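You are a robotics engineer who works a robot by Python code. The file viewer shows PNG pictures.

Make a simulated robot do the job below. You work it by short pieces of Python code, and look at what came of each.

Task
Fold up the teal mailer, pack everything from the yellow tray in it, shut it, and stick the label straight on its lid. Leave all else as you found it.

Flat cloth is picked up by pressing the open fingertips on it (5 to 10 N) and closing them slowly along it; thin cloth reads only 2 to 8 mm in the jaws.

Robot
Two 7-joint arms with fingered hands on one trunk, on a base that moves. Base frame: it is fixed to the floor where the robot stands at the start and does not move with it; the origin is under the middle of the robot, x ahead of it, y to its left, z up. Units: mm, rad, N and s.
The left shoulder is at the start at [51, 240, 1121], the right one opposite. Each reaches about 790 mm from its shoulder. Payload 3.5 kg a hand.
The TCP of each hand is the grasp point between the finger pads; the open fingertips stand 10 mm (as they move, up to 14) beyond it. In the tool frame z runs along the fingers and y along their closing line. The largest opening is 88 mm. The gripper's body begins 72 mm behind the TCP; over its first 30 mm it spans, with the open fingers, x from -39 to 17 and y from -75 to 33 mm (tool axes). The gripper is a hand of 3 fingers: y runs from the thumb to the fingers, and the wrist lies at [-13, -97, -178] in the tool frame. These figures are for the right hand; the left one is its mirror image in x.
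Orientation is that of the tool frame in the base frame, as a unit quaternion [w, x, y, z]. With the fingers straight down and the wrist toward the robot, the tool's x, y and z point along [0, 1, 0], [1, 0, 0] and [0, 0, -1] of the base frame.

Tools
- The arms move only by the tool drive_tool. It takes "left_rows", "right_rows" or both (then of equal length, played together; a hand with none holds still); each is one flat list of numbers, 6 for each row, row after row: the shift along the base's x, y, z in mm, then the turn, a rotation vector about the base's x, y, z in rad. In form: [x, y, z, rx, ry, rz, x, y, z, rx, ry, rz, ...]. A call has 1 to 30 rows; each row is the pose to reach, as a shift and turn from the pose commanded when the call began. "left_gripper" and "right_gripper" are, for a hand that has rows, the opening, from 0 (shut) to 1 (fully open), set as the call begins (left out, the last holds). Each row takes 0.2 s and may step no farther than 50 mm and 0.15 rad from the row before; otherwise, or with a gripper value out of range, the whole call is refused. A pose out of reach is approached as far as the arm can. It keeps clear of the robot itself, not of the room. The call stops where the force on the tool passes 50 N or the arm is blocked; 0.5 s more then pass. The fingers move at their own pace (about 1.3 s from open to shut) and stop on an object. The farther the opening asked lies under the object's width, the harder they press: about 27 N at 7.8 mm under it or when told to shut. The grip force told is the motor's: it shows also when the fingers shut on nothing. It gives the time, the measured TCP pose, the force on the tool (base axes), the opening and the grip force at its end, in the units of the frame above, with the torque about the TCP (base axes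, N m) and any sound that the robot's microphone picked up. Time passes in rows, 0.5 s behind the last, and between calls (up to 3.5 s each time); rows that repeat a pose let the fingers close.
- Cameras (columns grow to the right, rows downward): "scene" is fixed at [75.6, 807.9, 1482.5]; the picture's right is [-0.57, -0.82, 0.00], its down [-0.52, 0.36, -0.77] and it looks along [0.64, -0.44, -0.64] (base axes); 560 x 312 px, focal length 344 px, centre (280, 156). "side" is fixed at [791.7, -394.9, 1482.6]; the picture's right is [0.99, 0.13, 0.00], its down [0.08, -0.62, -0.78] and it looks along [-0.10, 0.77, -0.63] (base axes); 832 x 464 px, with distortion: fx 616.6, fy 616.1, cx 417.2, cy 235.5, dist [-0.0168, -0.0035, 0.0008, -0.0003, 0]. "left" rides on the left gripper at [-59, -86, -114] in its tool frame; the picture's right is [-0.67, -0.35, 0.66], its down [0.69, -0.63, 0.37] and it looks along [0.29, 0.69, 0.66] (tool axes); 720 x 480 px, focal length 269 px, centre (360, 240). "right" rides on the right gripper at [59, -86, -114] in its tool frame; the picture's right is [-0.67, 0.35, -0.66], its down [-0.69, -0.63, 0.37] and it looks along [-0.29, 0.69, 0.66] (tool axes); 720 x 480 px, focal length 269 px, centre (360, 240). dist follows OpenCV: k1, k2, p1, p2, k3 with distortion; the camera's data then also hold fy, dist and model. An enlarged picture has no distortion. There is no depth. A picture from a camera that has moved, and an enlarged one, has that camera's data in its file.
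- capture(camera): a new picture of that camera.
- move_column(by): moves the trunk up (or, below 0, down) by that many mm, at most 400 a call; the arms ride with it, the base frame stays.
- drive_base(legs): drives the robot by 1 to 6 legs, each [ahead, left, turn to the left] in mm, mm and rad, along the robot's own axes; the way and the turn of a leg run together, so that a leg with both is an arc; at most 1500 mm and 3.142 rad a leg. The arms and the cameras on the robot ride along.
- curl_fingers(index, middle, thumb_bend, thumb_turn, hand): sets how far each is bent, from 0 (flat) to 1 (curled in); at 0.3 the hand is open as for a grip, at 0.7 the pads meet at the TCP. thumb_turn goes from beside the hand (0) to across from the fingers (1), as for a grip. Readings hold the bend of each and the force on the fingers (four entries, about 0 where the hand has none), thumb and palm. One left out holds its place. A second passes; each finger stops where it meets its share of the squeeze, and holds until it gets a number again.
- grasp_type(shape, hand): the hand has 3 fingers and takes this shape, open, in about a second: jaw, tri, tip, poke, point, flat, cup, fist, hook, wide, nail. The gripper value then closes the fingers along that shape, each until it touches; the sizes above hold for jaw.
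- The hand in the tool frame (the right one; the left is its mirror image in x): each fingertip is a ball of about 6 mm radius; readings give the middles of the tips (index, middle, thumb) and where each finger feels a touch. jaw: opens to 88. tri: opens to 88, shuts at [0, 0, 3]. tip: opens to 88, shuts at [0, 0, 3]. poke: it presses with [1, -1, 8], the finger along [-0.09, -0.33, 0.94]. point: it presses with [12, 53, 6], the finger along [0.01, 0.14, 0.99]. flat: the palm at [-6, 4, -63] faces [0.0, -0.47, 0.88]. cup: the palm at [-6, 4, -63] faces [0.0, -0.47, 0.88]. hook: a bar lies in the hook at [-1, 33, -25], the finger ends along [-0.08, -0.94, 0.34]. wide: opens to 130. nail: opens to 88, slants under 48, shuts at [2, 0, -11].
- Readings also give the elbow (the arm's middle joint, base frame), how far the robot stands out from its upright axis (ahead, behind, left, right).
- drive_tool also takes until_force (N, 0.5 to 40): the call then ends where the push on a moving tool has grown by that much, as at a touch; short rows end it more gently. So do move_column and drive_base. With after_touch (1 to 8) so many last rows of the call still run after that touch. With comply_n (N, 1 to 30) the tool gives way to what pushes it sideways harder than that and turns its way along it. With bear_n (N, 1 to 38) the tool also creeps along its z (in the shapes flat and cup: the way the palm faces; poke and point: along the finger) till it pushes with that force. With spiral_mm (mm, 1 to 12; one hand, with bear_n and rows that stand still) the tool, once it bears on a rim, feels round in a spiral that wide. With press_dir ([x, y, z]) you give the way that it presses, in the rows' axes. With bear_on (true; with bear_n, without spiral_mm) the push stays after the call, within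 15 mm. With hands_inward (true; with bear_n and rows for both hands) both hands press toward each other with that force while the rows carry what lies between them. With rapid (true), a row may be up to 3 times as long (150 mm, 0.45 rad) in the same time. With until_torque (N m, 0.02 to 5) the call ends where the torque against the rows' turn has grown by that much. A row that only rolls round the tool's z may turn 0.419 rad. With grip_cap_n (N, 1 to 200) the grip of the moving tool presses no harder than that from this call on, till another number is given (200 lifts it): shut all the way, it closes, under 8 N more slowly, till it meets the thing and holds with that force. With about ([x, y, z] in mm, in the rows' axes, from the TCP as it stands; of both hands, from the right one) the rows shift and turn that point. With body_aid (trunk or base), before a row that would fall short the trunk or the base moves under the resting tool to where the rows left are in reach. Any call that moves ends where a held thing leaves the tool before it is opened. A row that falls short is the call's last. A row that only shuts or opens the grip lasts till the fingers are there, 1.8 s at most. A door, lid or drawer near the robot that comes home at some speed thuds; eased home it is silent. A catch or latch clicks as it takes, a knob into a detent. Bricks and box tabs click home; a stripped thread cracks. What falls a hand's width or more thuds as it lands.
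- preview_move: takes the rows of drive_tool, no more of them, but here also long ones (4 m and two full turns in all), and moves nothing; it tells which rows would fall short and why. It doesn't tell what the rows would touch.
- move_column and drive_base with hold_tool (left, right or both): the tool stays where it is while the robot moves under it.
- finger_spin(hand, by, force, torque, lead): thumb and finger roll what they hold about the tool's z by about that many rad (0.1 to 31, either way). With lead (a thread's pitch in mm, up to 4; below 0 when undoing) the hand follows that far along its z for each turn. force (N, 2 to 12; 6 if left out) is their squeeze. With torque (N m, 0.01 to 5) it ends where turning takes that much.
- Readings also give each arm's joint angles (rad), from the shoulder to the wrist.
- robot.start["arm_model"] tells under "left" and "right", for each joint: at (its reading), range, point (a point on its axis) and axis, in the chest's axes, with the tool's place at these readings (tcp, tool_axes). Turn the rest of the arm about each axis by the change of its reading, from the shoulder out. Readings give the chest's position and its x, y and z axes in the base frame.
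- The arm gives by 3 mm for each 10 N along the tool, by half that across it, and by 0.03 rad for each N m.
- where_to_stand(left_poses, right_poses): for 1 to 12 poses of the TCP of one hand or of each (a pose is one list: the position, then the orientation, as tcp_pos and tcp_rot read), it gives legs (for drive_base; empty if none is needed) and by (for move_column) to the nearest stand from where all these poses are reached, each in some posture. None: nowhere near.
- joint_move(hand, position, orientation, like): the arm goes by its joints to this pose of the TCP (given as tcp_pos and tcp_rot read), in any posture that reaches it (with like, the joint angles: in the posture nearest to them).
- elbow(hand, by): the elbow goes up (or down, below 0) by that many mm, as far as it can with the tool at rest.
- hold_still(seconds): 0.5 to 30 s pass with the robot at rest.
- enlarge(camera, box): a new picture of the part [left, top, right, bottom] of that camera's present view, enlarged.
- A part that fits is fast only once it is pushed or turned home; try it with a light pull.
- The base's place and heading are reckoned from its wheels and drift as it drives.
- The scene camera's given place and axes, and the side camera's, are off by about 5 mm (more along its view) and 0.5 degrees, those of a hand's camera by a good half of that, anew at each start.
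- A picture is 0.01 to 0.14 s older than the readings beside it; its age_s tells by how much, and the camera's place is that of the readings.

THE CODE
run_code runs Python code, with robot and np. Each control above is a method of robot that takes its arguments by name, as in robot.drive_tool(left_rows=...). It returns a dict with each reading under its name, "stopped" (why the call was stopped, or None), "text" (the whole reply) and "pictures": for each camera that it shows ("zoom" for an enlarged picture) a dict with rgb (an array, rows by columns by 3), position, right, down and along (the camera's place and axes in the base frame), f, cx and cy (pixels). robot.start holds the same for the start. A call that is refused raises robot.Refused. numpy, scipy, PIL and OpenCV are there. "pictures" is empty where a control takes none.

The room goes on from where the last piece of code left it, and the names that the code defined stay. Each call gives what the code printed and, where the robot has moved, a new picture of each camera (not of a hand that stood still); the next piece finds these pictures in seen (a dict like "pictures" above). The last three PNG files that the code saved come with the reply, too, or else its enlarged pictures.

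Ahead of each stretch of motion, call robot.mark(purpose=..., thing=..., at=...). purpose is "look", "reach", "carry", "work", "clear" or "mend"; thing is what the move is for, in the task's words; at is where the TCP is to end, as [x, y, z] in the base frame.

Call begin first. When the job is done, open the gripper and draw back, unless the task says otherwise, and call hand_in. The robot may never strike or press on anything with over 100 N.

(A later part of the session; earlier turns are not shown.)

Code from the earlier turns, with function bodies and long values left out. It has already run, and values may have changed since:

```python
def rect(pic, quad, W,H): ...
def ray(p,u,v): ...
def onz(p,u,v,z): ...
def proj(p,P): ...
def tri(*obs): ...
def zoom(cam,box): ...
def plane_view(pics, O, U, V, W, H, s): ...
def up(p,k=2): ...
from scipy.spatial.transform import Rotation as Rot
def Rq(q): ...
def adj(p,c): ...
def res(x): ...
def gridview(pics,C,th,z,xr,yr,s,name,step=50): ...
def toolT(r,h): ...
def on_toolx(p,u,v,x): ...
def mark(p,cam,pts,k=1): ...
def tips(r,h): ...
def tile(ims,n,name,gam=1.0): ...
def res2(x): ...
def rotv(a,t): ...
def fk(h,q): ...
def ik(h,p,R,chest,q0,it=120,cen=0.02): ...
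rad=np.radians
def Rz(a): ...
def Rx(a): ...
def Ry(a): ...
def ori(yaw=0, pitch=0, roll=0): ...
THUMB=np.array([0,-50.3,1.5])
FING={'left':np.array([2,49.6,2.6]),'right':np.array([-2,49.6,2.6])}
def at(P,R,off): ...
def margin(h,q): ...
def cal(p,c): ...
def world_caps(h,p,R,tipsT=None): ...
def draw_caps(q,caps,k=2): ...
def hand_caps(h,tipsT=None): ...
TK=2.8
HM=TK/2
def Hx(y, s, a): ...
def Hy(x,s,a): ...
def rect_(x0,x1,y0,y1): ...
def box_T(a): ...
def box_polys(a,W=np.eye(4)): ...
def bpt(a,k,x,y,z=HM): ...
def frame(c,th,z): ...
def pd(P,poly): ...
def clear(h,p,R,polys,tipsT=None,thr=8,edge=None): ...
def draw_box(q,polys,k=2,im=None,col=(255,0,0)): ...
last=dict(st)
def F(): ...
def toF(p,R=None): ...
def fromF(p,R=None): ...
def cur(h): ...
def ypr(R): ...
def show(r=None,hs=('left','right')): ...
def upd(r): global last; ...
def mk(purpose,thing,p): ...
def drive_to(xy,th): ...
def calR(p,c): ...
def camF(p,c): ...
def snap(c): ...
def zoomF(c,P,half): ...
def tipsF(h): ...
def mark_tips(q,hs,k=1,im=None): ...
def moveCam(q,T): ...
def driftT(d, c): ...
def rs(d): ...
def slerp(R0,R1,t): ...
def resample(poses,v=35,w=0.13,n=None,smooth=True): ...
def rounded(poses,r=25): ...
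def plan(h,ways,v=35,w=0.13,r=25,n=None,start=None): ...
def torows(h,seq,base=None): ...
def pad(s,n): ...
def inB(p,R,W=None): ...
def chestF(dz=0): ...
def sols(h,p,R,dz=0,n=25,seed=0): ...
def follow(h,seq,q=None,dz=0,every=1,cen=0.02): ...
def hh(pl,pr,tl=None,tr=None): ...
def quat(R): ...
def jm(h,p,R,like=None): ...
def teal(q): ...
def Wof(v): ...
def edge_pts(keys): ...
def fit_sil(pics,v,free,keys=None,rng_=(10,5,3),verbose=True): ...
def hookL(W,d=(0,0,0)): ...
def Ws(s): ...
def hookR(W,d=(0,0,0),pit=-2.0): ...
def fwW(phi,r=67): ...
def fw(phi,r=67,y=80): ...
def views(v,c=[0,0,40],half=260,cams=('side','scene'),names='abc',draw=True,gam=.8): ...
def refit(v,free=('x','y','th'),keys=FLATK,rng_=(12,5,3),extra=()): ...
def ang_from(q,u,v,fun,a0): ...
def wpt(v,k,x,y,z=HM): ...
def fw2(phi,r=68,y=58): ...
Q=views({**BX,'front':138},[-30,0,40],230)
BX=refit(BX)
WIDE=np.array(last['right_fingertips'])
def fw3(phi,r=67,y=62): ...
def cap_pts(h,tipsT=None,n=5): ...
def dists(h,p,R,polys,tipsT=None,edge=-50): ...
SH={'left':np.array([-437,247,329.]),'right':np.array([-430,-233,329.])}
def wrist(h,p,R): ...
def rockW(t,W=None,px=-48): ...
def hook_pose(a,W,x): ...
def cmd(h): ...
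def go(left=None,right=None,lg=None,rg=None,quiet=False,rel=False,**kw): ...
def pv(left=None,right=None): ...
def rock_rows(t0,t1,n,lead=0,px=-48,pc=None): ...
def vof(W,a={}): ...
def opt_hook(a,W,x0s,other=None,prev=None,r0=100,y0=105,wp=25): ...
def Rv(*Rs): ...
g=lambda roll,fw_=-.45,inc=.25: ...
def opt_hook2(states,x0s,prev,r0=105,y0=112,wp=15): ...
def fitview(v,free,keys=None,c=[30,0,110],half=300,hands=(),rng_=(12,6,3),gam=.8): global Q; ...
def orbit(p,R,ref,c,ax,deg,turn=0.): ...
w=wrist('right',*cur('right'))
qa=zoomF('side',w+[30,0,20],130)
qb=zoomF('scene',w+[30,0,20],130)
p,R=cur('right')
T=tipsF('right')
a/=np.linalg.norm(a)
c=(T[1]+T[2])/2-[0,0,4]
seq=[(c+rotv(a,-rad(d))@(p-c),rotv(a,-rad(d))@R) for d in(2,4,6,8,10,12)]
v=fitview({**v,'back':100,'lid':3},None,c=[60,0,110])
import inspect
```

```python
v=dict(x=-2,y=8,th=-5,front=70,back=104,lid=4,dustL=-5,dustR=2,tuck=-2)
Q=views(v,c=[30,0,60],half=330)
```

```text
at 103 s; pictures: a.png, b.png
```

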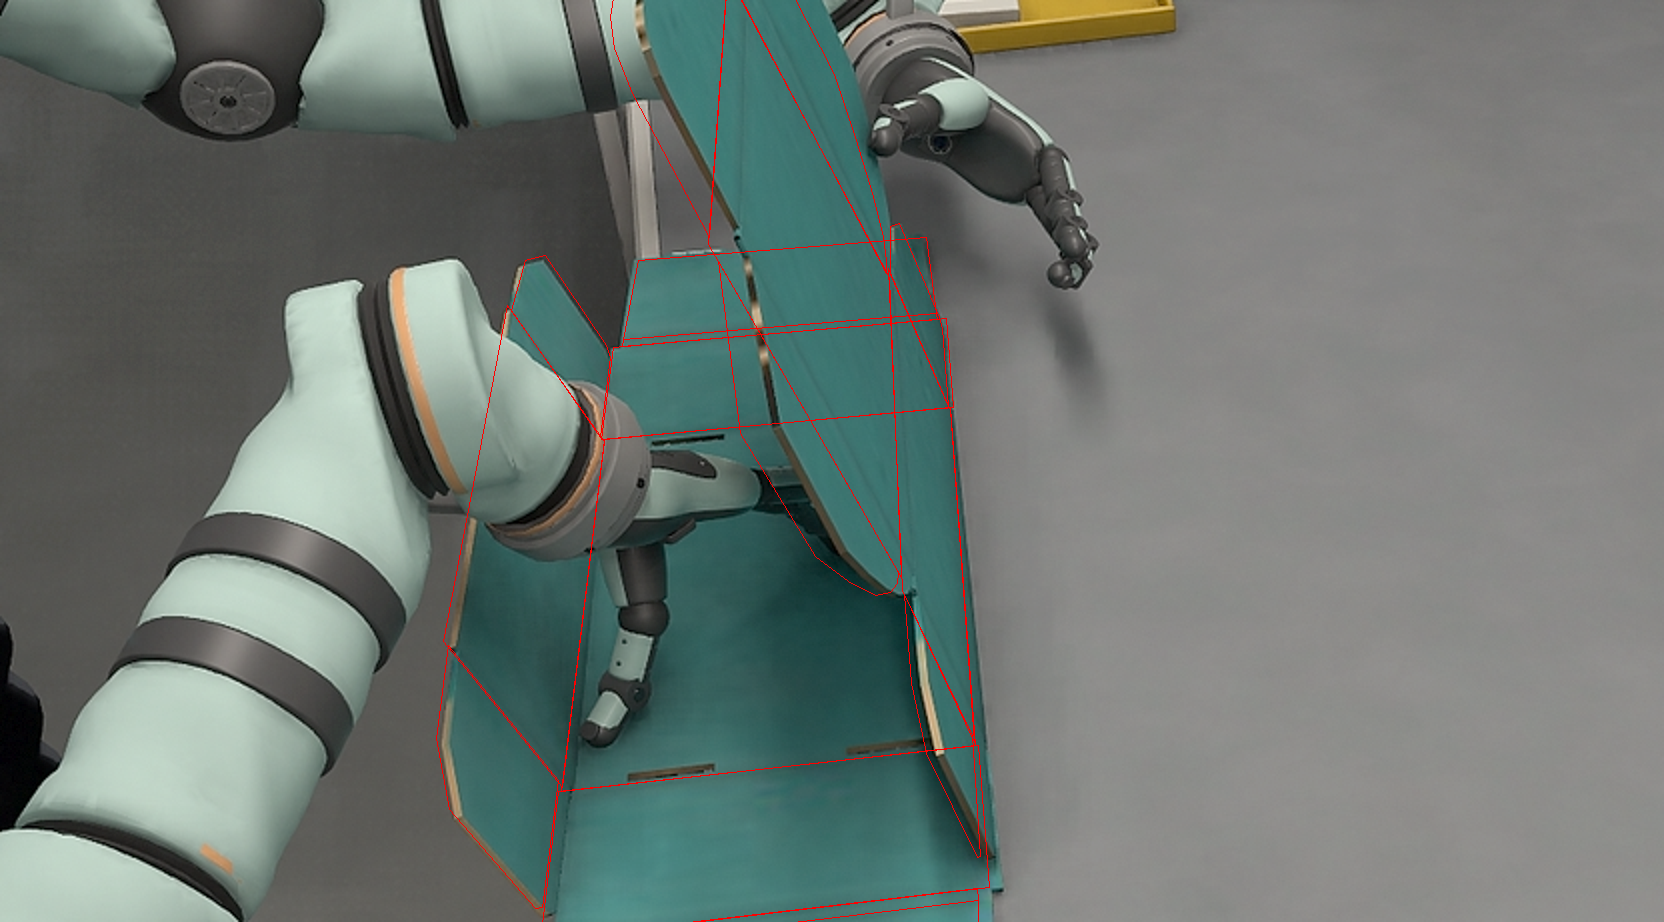

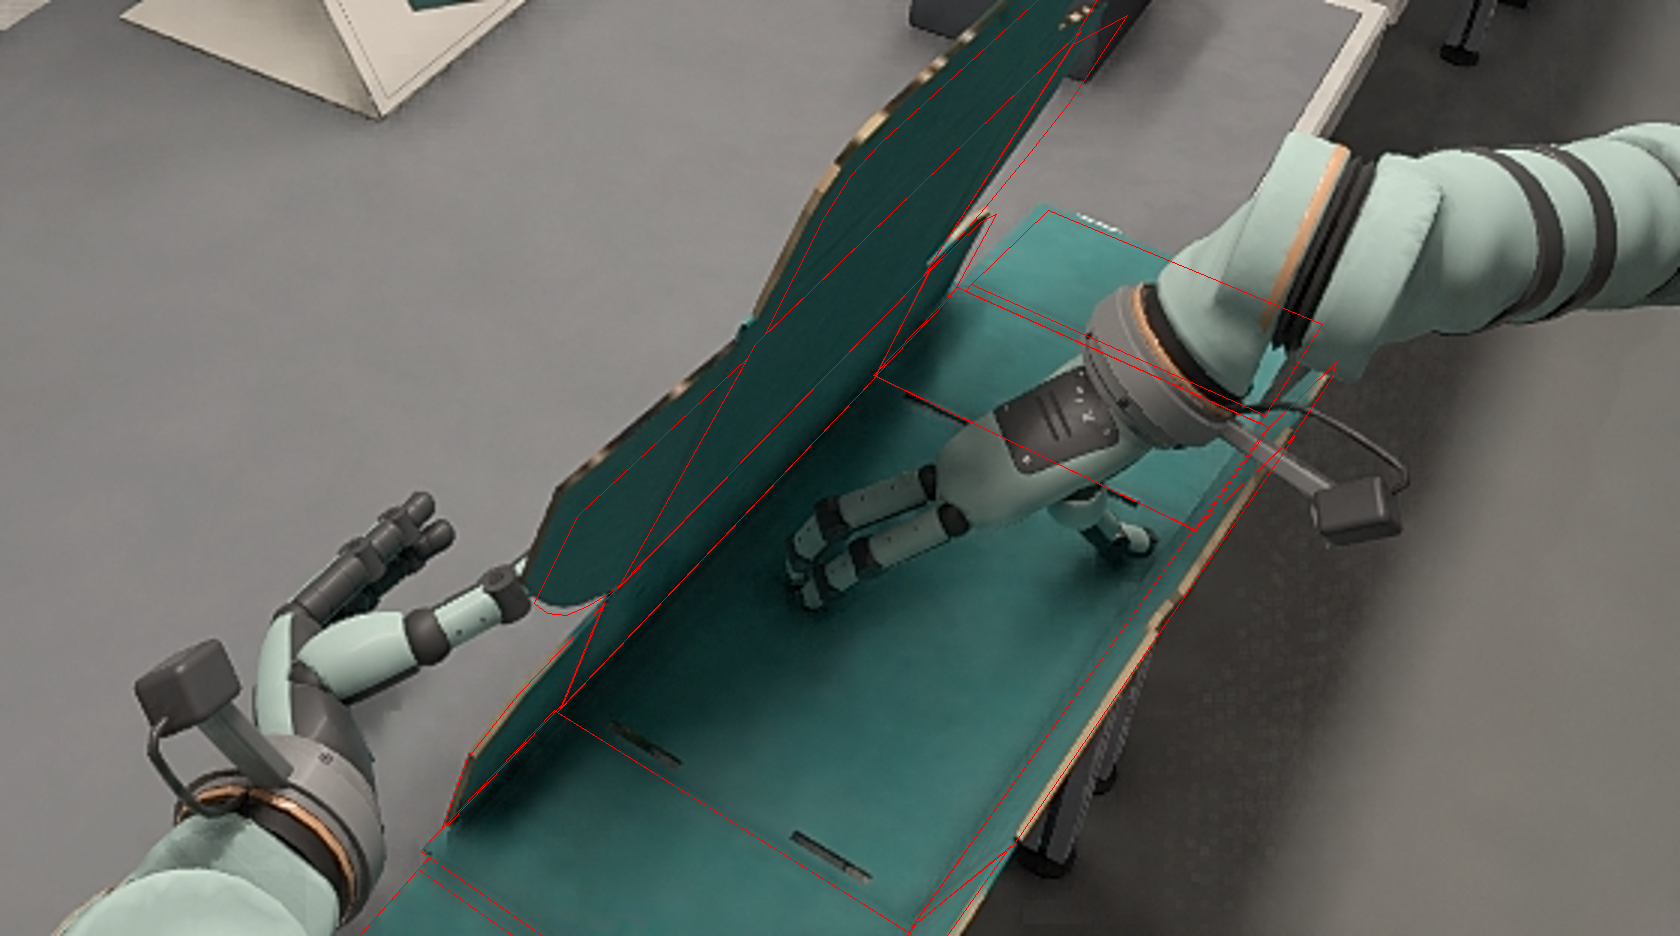

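```python
v=dict(x=2,y=2,th=-2.8,front=70,back=102,lid=2,dustL=-5,dustR=2,tuck=-2)
qs=zoomF('side',[30,-20,60],520);qc=zoomF('scene',[30,20,60],480)
v=fit_sil([qs,qc],v,['x','y','th','front'],['outL','inL','outR','inR','floor','front','eFL','eFR'],(10,5,3))
v=fit_sil([qs,qc],v,['back','lid','dustL','dustR','tuck'],['back','lid','tuck','eBL','eBR','dustL','dustR'],(14,6,3))
P=box_polys(v,Wof(v));L=lambda q,k:draw_box(q,P,k,up(q,k).point(lambda a:int(255*(a/255)**.8)))
L(qs,2).save('a.png');L(qc,3).save('b.png')
```

```text
{'x': -0.28, 'y': 5.28, 'th': -4.14, 'front': 70.4} med 0.59 {'outL': 25, 'inL': 43, 'outR': 14, 'inR': 66, 'floor': 39, 'front': 44, 'eFL': 41, 'eFR': 22}
{'back': 92.73, 'lid': 18.21, 'dustL': -3.53, 'dustR': 8.14, 'tuck': -2.63} med 0.82 {'back': 57, 'lid': 29, 'tuck': 84, 'eBL': 18, 'eBR': 23, 'dustL': 51, 'dustR': 15}
at 106 s; pictures: a.png, b.png
```

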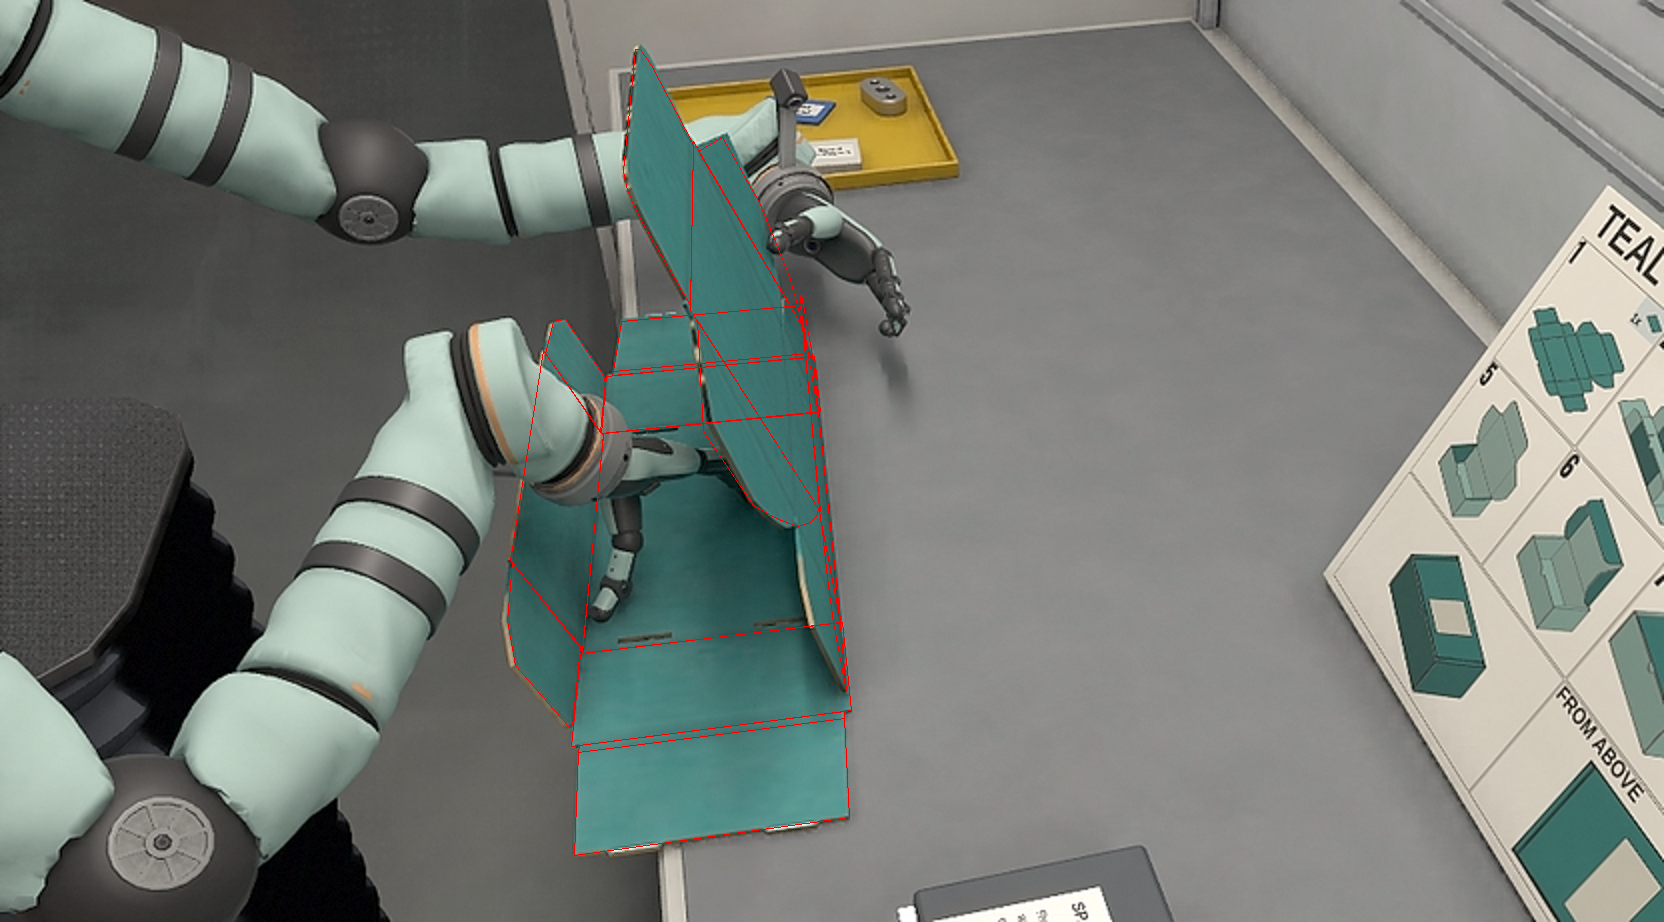

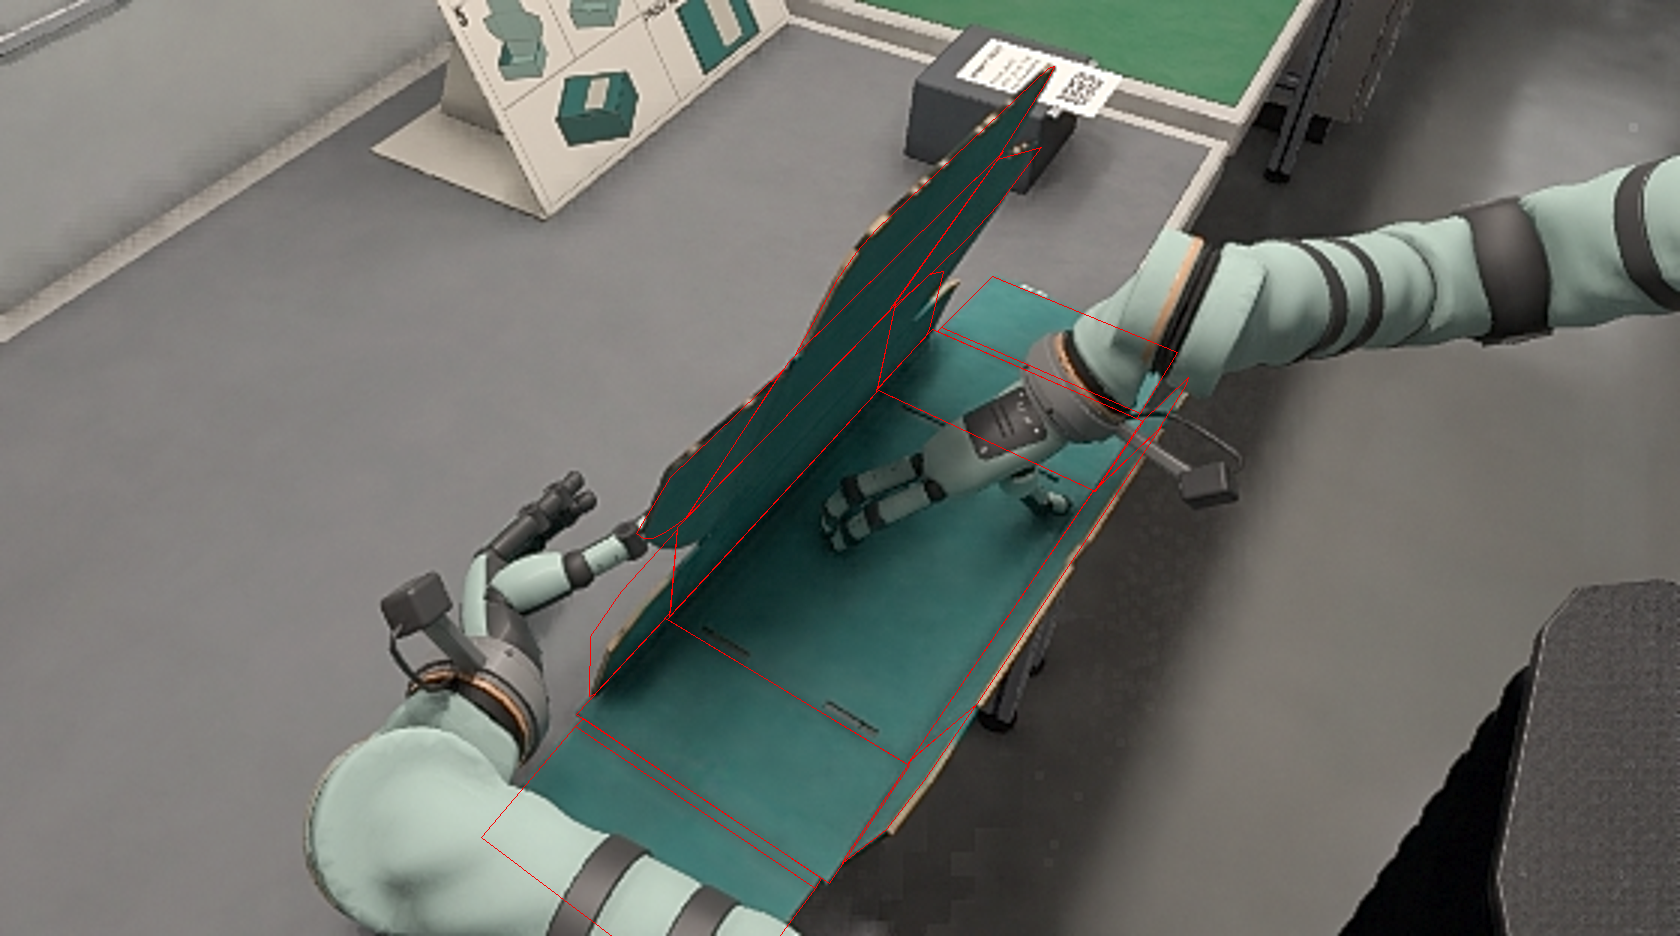

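```python
BX=dict(x=v['x'],y=v['y'],th=v['th'],front=70);WB=Wof(BX)
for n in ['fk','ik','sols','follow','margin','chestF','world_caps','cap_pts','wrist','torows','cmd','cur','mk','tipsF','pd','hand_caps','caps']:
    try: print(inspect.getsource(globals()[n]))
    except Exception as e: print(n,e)
print(THUMB,FING,WIDE,HM,TK)
print([ (j['range']) for j in robot.start['arm_model']['left']['joints']] if 'joints' in robot.start['arm_model']['left'] else robot.start['arm_model']['left'])
for f in (70,85,90,95,100):
    a={**BX,'front':f,'back':100};P=box_polys(a,WB)
    print(f,clear('right',*cur('right'),{k:P[k] for k in P if k!='floor'},np.array(last['right_fingertips']),20))
```

```text
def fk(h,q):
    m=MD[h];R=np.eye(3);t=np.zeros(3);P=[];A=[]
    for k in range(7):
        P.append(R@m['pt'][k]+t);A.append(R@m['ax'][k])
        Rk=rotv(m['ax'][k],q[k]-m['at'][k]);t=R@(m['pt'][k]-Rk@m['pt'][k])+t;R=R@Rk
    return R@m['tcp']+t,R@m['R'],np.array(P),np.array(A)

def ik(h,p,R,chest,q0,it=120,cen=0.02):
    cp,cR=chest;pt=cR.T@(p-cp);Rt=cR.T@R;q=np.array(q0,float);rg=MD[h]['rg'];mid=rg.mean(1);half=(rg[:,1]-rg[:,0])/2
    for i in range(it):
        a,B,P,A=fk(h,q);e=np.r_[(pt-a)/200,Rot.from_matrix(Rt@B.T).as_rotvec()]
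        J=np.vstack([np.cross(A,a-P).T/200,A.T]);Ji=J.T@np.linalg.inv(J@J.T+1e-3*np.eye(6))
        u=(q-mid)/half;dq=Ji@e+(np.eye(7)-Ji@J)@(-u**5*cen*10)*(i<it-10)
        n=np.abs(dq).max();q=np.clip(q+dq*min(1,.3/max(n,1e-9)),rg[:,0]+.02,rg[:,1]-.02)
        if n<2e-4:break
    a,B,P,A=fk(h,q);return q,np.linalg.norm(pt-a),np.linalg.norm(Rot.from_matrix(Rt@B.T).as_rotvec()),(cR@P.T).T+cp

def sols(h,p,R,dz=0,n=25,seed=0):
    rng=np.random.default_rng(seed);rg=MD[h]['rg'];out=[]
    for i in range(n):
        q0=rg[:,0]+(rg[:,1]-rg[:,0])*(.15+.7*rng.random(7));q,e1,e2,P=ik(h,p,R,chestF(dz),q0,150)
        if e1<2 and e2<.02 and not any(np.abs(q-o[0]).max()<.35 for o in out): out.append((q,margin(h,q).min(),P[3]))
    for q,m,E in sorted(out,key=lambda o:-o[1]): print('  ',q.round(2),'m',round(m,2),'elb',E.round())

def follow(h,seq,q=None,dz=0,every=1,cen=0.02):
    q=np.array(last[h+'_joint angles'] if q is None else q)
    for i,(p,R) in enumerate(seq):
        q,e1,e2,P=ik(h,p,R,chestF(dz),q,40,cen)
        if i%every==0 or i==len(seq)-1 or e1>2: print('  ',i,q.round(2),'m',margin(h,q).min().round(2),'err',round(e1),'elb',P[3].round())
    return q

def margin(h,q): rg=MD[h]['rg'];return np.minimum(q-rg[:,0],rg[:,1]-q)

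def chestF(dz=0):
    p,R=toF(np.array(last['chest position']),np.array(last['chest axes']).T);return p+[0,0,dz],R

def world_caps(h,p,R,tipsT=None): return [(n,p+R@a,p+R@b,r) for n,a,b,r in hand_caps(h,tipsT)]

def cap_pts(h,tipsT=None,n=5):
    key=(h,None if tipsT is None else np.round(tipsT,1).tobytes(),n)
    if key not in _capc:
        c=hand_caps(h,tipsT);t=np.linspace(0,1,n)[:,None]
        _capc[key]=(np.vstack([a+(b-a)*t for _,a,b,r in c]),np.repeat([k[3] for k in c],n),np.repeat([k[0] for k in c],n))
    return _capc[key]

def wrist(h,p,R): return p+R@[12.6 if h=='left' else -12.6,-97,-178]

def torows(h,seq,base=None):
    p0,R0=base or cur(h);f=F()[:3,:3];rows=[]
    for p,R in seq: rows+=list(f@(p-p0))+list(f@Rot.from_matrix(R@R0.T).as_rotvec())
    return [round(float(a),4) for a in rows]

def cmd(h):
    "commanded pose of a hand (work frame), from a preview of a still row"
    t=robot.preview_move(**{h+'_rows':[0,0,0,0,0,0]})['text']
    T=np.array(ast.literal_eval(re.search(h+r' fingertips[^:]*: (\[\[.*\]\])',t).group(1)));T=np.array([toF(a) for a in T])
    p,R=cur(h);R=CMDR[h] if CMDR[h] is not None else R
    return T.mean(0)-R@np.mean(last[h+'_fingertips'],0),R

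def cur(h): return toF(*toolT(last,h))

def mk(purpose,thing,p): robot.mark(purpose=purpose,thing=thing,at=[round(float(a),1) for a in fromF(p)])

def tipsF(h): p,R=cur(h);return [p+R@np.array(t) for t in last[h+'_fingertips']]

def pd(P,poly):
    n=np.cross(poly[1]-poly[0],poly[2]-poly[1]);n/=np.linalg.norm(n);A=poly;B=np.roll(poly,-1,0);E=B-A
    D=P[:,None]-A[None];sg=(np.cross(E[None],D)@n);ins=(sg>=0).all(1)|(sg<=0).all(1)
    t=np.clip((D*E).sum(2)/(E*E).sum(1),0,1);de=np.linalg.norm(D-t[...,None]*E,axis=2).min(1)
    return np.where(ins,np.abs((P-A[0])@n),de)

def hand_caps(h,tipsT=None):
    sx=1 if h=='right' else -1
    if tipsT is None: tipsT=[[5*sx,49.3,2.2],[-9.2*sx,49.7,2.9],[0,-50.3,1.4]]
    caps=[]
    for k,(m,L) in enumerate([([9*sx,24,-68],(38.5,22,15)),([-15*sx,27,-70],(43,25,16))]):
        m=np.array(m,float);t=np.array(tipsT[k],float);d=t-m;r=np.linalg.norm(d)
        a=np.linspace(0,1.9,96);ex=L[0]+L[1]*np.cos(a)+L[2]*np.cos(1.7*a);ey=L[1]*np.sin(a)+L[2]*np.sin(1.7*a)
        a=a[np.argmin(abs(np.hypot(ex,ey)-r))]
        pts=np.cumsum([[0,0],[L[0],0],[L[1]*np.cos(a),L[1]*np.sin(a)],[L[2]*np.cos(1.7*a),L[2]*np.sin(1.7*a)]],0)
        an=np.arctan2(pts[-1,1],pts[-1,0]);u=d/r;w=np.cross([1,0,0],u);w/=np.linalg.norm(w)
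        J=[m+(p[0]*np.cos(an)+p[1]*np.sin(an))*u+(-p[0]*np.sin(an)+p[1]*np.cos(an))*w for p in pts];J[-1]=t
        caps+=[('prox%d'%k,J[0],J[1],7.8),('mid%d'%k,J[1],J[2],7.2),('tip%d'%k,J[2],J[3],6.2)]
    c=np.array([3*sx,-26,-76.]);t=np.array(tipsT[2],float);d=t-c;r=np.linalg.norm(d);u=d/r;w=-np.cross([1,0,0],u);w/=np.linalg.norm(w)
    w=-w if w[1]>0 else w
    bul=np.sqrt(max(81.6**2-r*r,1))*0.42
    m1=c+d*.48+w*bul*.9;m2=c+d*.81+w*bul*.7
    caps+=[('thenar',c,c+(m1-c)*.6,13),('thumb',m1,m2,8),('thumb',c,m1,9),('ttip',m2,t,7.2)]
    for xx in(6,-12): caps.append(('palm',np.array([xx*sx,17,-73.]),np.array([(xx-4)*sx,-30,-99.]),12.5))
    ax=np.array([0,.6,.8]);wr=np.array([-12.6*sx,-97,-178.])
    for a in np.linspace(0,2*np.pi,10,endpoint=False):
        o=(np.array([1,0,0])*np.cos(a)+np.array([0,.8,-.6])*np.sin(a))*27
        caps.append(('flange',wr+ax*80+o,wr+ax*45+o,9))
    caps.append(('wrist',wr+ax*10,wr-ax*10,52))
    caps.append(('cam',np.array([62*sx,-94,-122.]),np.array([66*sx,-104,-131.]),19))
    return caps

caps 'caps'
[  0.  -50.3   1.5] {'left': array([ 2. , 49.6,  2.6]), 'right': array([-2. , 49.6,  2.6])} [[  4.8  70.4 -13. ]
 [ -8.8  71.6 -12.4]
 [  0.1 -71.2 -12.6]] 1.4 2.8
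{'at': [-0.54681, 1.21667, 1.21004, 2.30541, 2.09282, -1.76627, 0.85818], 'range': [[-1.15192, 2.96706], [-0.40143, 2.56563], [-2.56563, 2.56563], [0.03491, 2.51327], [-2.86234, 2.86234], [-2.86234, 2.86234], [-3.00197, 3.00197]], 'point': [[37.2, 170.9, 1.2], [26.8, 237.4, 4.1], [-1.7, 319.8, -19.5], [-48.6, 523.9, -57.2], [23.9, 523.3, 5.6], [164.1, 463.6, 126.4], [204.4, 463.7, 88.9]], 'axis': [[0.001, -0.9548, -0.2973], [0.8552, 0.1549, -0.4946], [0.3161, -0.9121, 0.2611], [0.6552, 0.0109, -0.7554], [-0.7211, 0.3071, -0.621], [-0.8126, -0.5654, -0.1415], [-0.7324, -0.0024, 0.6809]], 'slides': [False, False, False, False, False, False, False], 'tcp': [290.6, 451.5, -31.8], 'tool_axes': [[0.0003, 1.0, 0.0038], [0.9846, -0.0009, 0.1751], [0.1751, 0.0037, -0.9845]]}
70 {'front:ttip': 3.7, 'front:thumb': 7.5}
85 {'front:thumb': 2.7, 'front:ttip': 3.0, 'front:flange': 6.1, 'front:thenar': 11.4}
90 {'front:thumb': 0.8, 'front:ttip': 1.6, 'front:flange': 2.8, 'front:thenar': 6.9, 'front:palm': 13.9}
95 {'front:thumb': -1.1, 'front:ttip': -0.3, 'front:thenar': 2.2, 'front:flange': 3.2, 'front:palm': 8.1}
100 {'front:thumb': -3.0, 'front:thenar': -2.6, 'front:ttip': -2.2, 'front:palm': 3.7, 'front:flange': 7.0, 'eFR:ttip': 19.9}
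at 106 s; pictures: none, as the robot has not moved
```

```python
def polysB(a): 
    w={**BX,**a};return box_polys(w,Wof(w))
def BR(R): return WB[:3,:3]@R
def touch(h,a,k,x,y,R,off=None,side=-1,tipsT=None,gap=0,names=('tip','mid','prox')):
    "pose with tool point off over flat point (x,y) of panel k, just touching its face (side -1 outer, +1 inner)"
    w={**BX,**a};M=Wof(w)@box_T(w)[k];P=(M@[x,y,HM,1])[:3];n=M[:3,2]*side;off=FING[h] if off is None else off
    P0,rr,nm=cap_pts(h,tipsT,7);sel=np.array([s.startswith(names) for s in nm]);poly=box_polys(w,Wof(w))[k]
    for d in np.arange(45,0,-.25):
        p=P+n*d-R@off
        if (pd(P0[sel]@R.T+p,poly)-rr[sel]-HM).min()<gap: break
    return p,R
def chk(h,seq,states,tipsT=None,thr=8,skip=(),other=None):
    o='right' if h=='left' else 'left'
    for i,(pr,a) in enumerate(zip(seq,states)):
        P=polysB(a);c=clear(h,*pr,{k:P[k] for k in P if k not in skip},tipsT,thr,edge=-50)
        op=other or cur(o);ot=np.array(last[o+'_fingertips'])
        d=hh(pr,op,tipsT,ot) if h=='left' else hh(op,pr,ot,tipsT)
        print(i,pr[0].round(),ypr(pr[1]),dict(list(c.items())[:5]),d if d[0]<40 else '')
p0,R0=cur('left');print(R0.round(2),wrist('left',p0,R0).round(),np.linalg.norm(wrist('left',p0,R0)-SH['left']))
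RE=BR(ori(0,0,-35))
E0=at(wpt({**BX,'back':65},'eBL',77+38,117.3+58,-22),RE,FING['left'])
print(E0[0],np.degrees(np.linalg.norm(Rot.from_matrix(RE@R0.T).as_rotvec())))
W1=at([100,176,128],slerp(R0,RE,.12),THUMB);W2=at([104,212,122],slerp(R0,RE,.3),THUMB);W3=at([55,218,70],slerp(R0,RE,.75),THUMB)
s1=plan('left',[W1,W2,W3,E0],v=20,w=.1,r=15)
for b in (90,75,62): 
    print(b);chk('left',s1,[dict(back=b,lid=2)]*len(s1))
pv(left=s1)
```

```text
[[-0.55  0.79 -0.28]
 [ 0.02 -0.33 -0.94]
 [-0.83 -0.52  0.17]] [ 74. 338. 109.] 563.9002591833486
[ 76.8633 175.3074  29.2274] 70.12535395636782
90
0 [123. 149. 101.] [  83.2 -101.8  -58.6] {'dustL:ttip': -5.3, 'dustL:thumb': 1.5} 
1 [138. 162. 103.] [ 76.8 -94.5 -60.5] {'dustL:ttip': 2.8} 
2 [145. 180. 103.] [ 67.  -83.6 -62.3] {} 
3 [147. 196. 101.] [ 56.  -71.3 -63.1] {} 
4 [143. 204.  96.] [ 44.7 -58.9 -62.8] {} 
5 [136. 207.  90.] [ 34.1 -47.1 -61.4] {} 
6 [128. 209.  83.] [ 24.8 -36.7 -59.2] {} 
7 [120. 211.  76.] [ 17.1 -27.7 -56.1] {} 
8 [112. 213.  69.] [ 10.8 -20.2 -52.5] {} 
9 [104. 211.  61.] [  5.7 -13.9 -48.5] {} 
10 [ 95. 201.  51.] [  1.7  -8.5 -44.2] {} 
11 [ 86. 188.  40.] [ -1.5  -4.  -39.7] {} 
12 [ 77. 175.  29.] [ -4.1  -0.  -35. ] {} 
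75
0 [123. 149. 101.] [  83.2 -101.8  -58.6] {} 
1 [138. 162. 103.] [ 76.8 -94.5 -60.5] {} 
2 [145. 180. 103.] [ 67.  -83.6 -62.3] {} 
3 [147. 196. 101.] [ 56.  -71.3 -63.1] {} 
4 [143. 204.  96.] [ 44.7 -58.9 -62.8] {} 
5 [136. 207.  90.] [ 34.1 -47.1 -61.4] {} 
6 [128. 209.  83.] [ 24.8 -36.7 -59.2] {} 
7 [120. 211.  76.] [ 17.1 -27.7 -56.1] {} 
8 [112. 213.  69.] [ 10.8 -20.2 -52.5] {} 
9 [104. 211.  61.] [  5.7 -13.9 -48.5] {} 
10 [ 95. 201.  51.] [  1.7  -8.5 -44.2] {} 
11 [ 86. 188.  40.] [ -1.5  -4.  -39.7] {} 
12 [ 77. 175.  29.] [ -4.1  -0.  -35. ] {'eBL:prox0': 3.0, 'eBL:mid0': 4.7} 
62
0 [123. 149. 101.] [  83.2 -101.8  -58.6] {} 
1 [138. 162. 103.] [ 76.8 -94.5 -60.5] {} 
2 [145. 180. 103.] [ 67.  -83.6 -62.3] {} 
3 [147. 196. 101.] [ 56.  -71.3 -63.1] {} 
4 [143. 204.  96.] [ 44.7 -58.9 -62.8] {} 
5 [136. 207.  90.] [ 34.1 -47.1 -61.4] {} 
6 [128. 209.  83.] [ 24.8 -36.7 -59.2] {} 
7 [120. 211.  76.] [ 17.1 -27.7 -56.1] {} 
8 [112. 213.  69.] [ 10.8 -20.2 -52.5] {} 
9 [104. 211.  61.] [  5.7 -13.9 -48.5] {} 
10 [ 95. 201.  51.] [  1.7  -8.5 -44.2] {} 
11 [ 86. 188.  40.] [ -1.5  -4.  -39.7] {'eBL:mid0': 6.7} 
12 [ 77. 175.  29.] [ -4.1  -0.  -35. ] {'eBL:mid0': -6.6, 'eBL:prox0': -3.9, 'eBL:tip0': 3.9} 
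preview 13 ['every row is in reach']
at 108 s; pictures: scene, side
```

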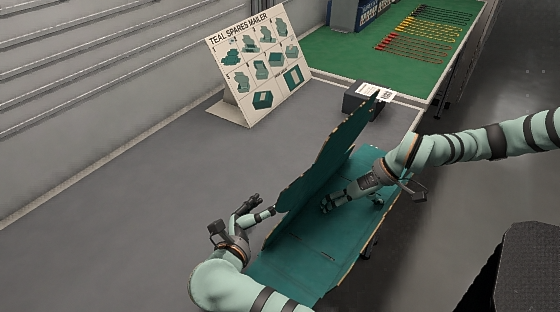

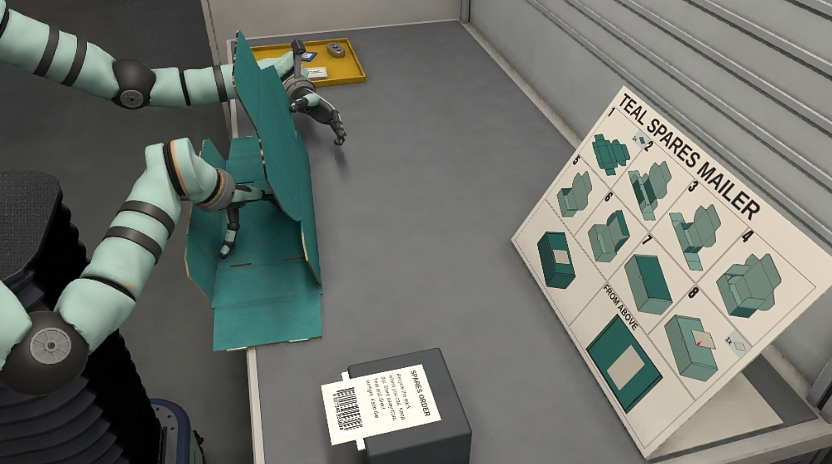

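```python
RE=BR(ori(0,-22,-40))
E0=at(wpt({**BX,'back':65},'eBL',77+38,117.3+62,-18),RE,FING['left'])
W1=at([100,176,128],slerp(R0,RE,.12),THUMB);W2=at([104,212,122],slerp(R0,RE,.3),THUMB);W3=at([60,222,85],slerp(R0,RE,.75),THUMB)
s1=plan('left',[W1,W2,W3,E0],v=18,w=.1,r=15)
for b in (75,62): 
    print(b);chk('left',s1[-4:],[dict(back=b,lid=2)]*4)
print([round(np.linalg.norm(wrist('left',*s)-SH['left'])) for s in s1])
t=robot.preview_move(left_rows=torows('left',s1,cmd('left')))['text'];print(t.split('\n')[0])
if 'every row is in reach' in t:
    mk('reach','back-left ear of the teal mailer',E0[0]);r=go(left=s1)
    v=fitview({**BX,'back':76,'lid':2},None,c=[40,40,90],half=380)
```

```text
75
0 [108. 206.  69.] [ 11.7 -35.8 -52.1] {} 
1 [ 98. 204.  62.] [  5.5 -30.3 -48.4] {} 
2 [ 89. 198.  54.] [  0.3 -25.8 -44.3] {} 
3 [ 79. 191.  45.] [ -4.1 -22.  -40. ] {} 
62
0 [108. 206.  69.] [ 11.7 -35.8 -52.1] {} 
1 [ 98. 204.  62.] [  5.5 -30.3 -48.4] {} 
2 [ 89. 198.  54.] [  0.3 -25.8 -44.3] {} 
3 [ 79. 191.  45.] [ -4.1 -22.  -40. ] {'eBL:mid0': 1.6, 'eBL:tip0': 5.3, 'eBL:prox0': 5.6} 
[578, 592, 602, 608, 606, 599, 591, 581, 570, 557, 543, 528]
left hand would fall short: row 3, 4, 5, 6 (row 3: the arm is stretched; short by 11.0 mm and 0.035 rad; another posture of the arm reaches the last pose; with body_aid the robot looks for a place from which the rows are in reach)
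at 111 s; pictures: scene, side
```

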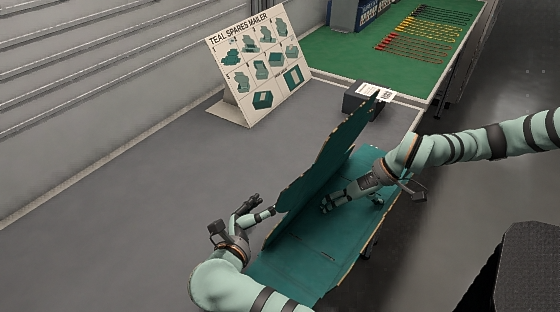

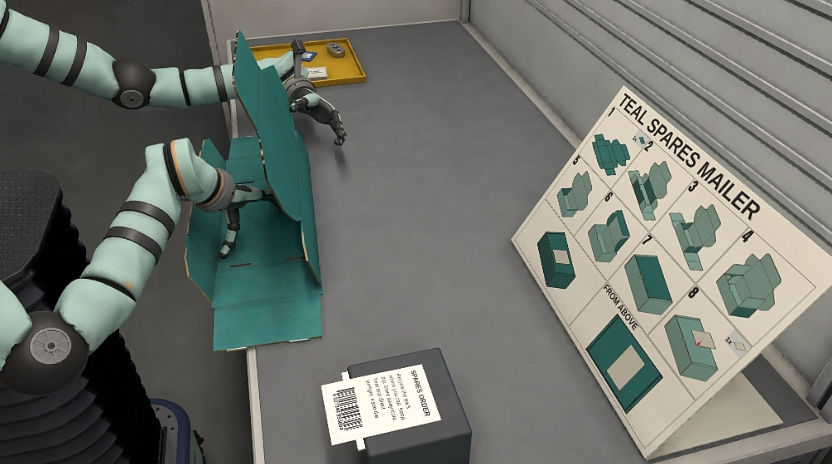

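```python
RE0=BR(ori(0,8,-40))
W1=at([98,176,128],slerp(R0,RE0,.16),THUMB);W2=at([100,210,120],slerp(R0,RE0,.36),THUMB);W3=at([50,222,85],slerp(RE0,RE,.5),THUMB)
W3=at([52,222,88],slerp(W2[1],RE,.7),THUMB)
s1=plan('left',[W1,W2,W3,E0],v=18,w=.1,r=15)
for b in (85,62): 
    print(b);chk('left',s1,[dict(back=b,lid=2)]*len(s1))
print([round(np.linalg.norm(wrist('left',*s)-SH['left'])) for s in s1])
def inreach(left=None,right=None):
    n=max(len(s) for s in(left,right) if s);a={}
    if left: a['left_rows']=torows('left',pad(left,n),cmd('left'))
    if right: a['right_rows']=torows('right',pad(right,n),cmd('right'))
    t=robot.preview_move(**a)['text'];ok='short' not in t
    print('preview',n,[l for l in t.split('\n') if 'fingertips' not in l]);return ok
if inreach(s1):
    mk('reach','back-left ear of the teal mailer',E0[0]);r=go(left=s1)
    v=fitview({**BX,'back':76,'lid':2},None,c=[40,40,90],half=380)
```

```text
85
0 [121. 148. 101.] [  83.3 -101.2  -59.1] {'dustL:thumb': 6.5, 'dustL:ttip': 6.7} 
1 [134. 160. 103.] [ 77.  -93.5 -61.3] {'dustL:ttip': -0.2, 'dustL:thumb': 7.8} 
2 [142. 174. 104.] [ 68.1 -82.8 -63.4] {'dustL:ttip': 7.1} 
3 [145. 189. 103.] [ 57.6 -70.6 -64.7] {} 
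4 [143. 201. 101.] [ 45.6 -58.  -64.4] {} 
5 [136. 206.  96.] [ 34.2 -47.7 -62.4] {} 
6 [126. 207.  90.] [ 24.7 -40.2 -59.5] {} 
7 [116. 208.  84.] [ 16.8 -34.4 -56. ] {} 
8 [106. 209.  78.] [ 10.2 -29.9 -52.2] {} 
9 [ 97. 207.  70.] [  4.5 -26.4 -48.1] {} 
10 [ 88. 200.  58.] [ -0.2 -23.9 -44. ] {} 
11 [ 79. 191.  45.] [ -4.1 -22.  -40. ] {} 
62
0 [121. 148. 101.] [  83.3 -101.2  -59.1] {} 
1 [134. 160. 103.] [ 77.  -93.5 -61.3] {} 
2 [142. 174. 104.] [ 68.1 -82.8 -63.4] {} 
3 [145. 189. 103.] [ 57.6 -70.6 -64.7] {} 
4 [143. 201. 101.] [ 45.6 -58.  -64.4] {} 
5 [136. 206.  96.] [ 34.2 -47.7 -62.4] {} 
6 [126. 207.  90.] [ 24.7 -40.2 -59.5] {} 
7 [116. 208.  84.] [ 16.8 -34.4 -56. ] {} 
8 [106. 209.  78.] [ 10.2 -29.9 -52.2] {} 
9 [ 97. 207.  70.] [  4.5 -26.4 -48.1] {} 
10 [ 88. 200.  58.] [ -0.2 -23.9 -44. ] {} 
11 [ 79. 191.  45.] [ -4.1 -22.  -40. ] {'eBL:mid0': 1.6, 'eBL:tip0': 5.3, 'eBL:prox0': 5.6} 
[571, 578, 580, 577, 574, 569, 564, 558, 551, 544, 536, 528]
preview 12 ['every row is in reach']
rows 12 ['right_touch: [[6.1, 70.8, -7.8], [-6.1, 75.6, -6.3], [1.7, -71.0, -9.5]]']
t 117.8 stopped: None {}
  left tcp [ 77.6 192.3  45.6] ypr [ -4.2 -21.7 -40.7] F [-0.2 -0.1  0.7] w 87.0 gf 0.1 ff [0.1, 0.0, 0.0, 0.1, 0.0, 0.0] q [ 0.8   0.51 -0.09  1.15  1.75 -1.78  0.75]
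     tips [[(120.7), (171.5), (33.2)], [(121.5), (182.0), (23.6)], [(31.8), (207.3), (58.9)]]
  right tcp [-17.2 -32.5  -4. ] ypr [ 43.8   0.7 -11.7] F [-1.4  1.2 14.4] w 129.6 gf 0.0 ff [3.1, 5.3, 0.1, 0.0, 6.9, 0.1] q [ 0.72  0.45 -0.79  1.85  0.86 -1.53  0.7 ]
     tips [[(27.7), (21.3), (7.8)], [(38.0), (12.1), (9.5)], [(-70.7), (-78.3), (7.6)]]
at 118 s; pictures: scene, left, side, a.png, b.png
```

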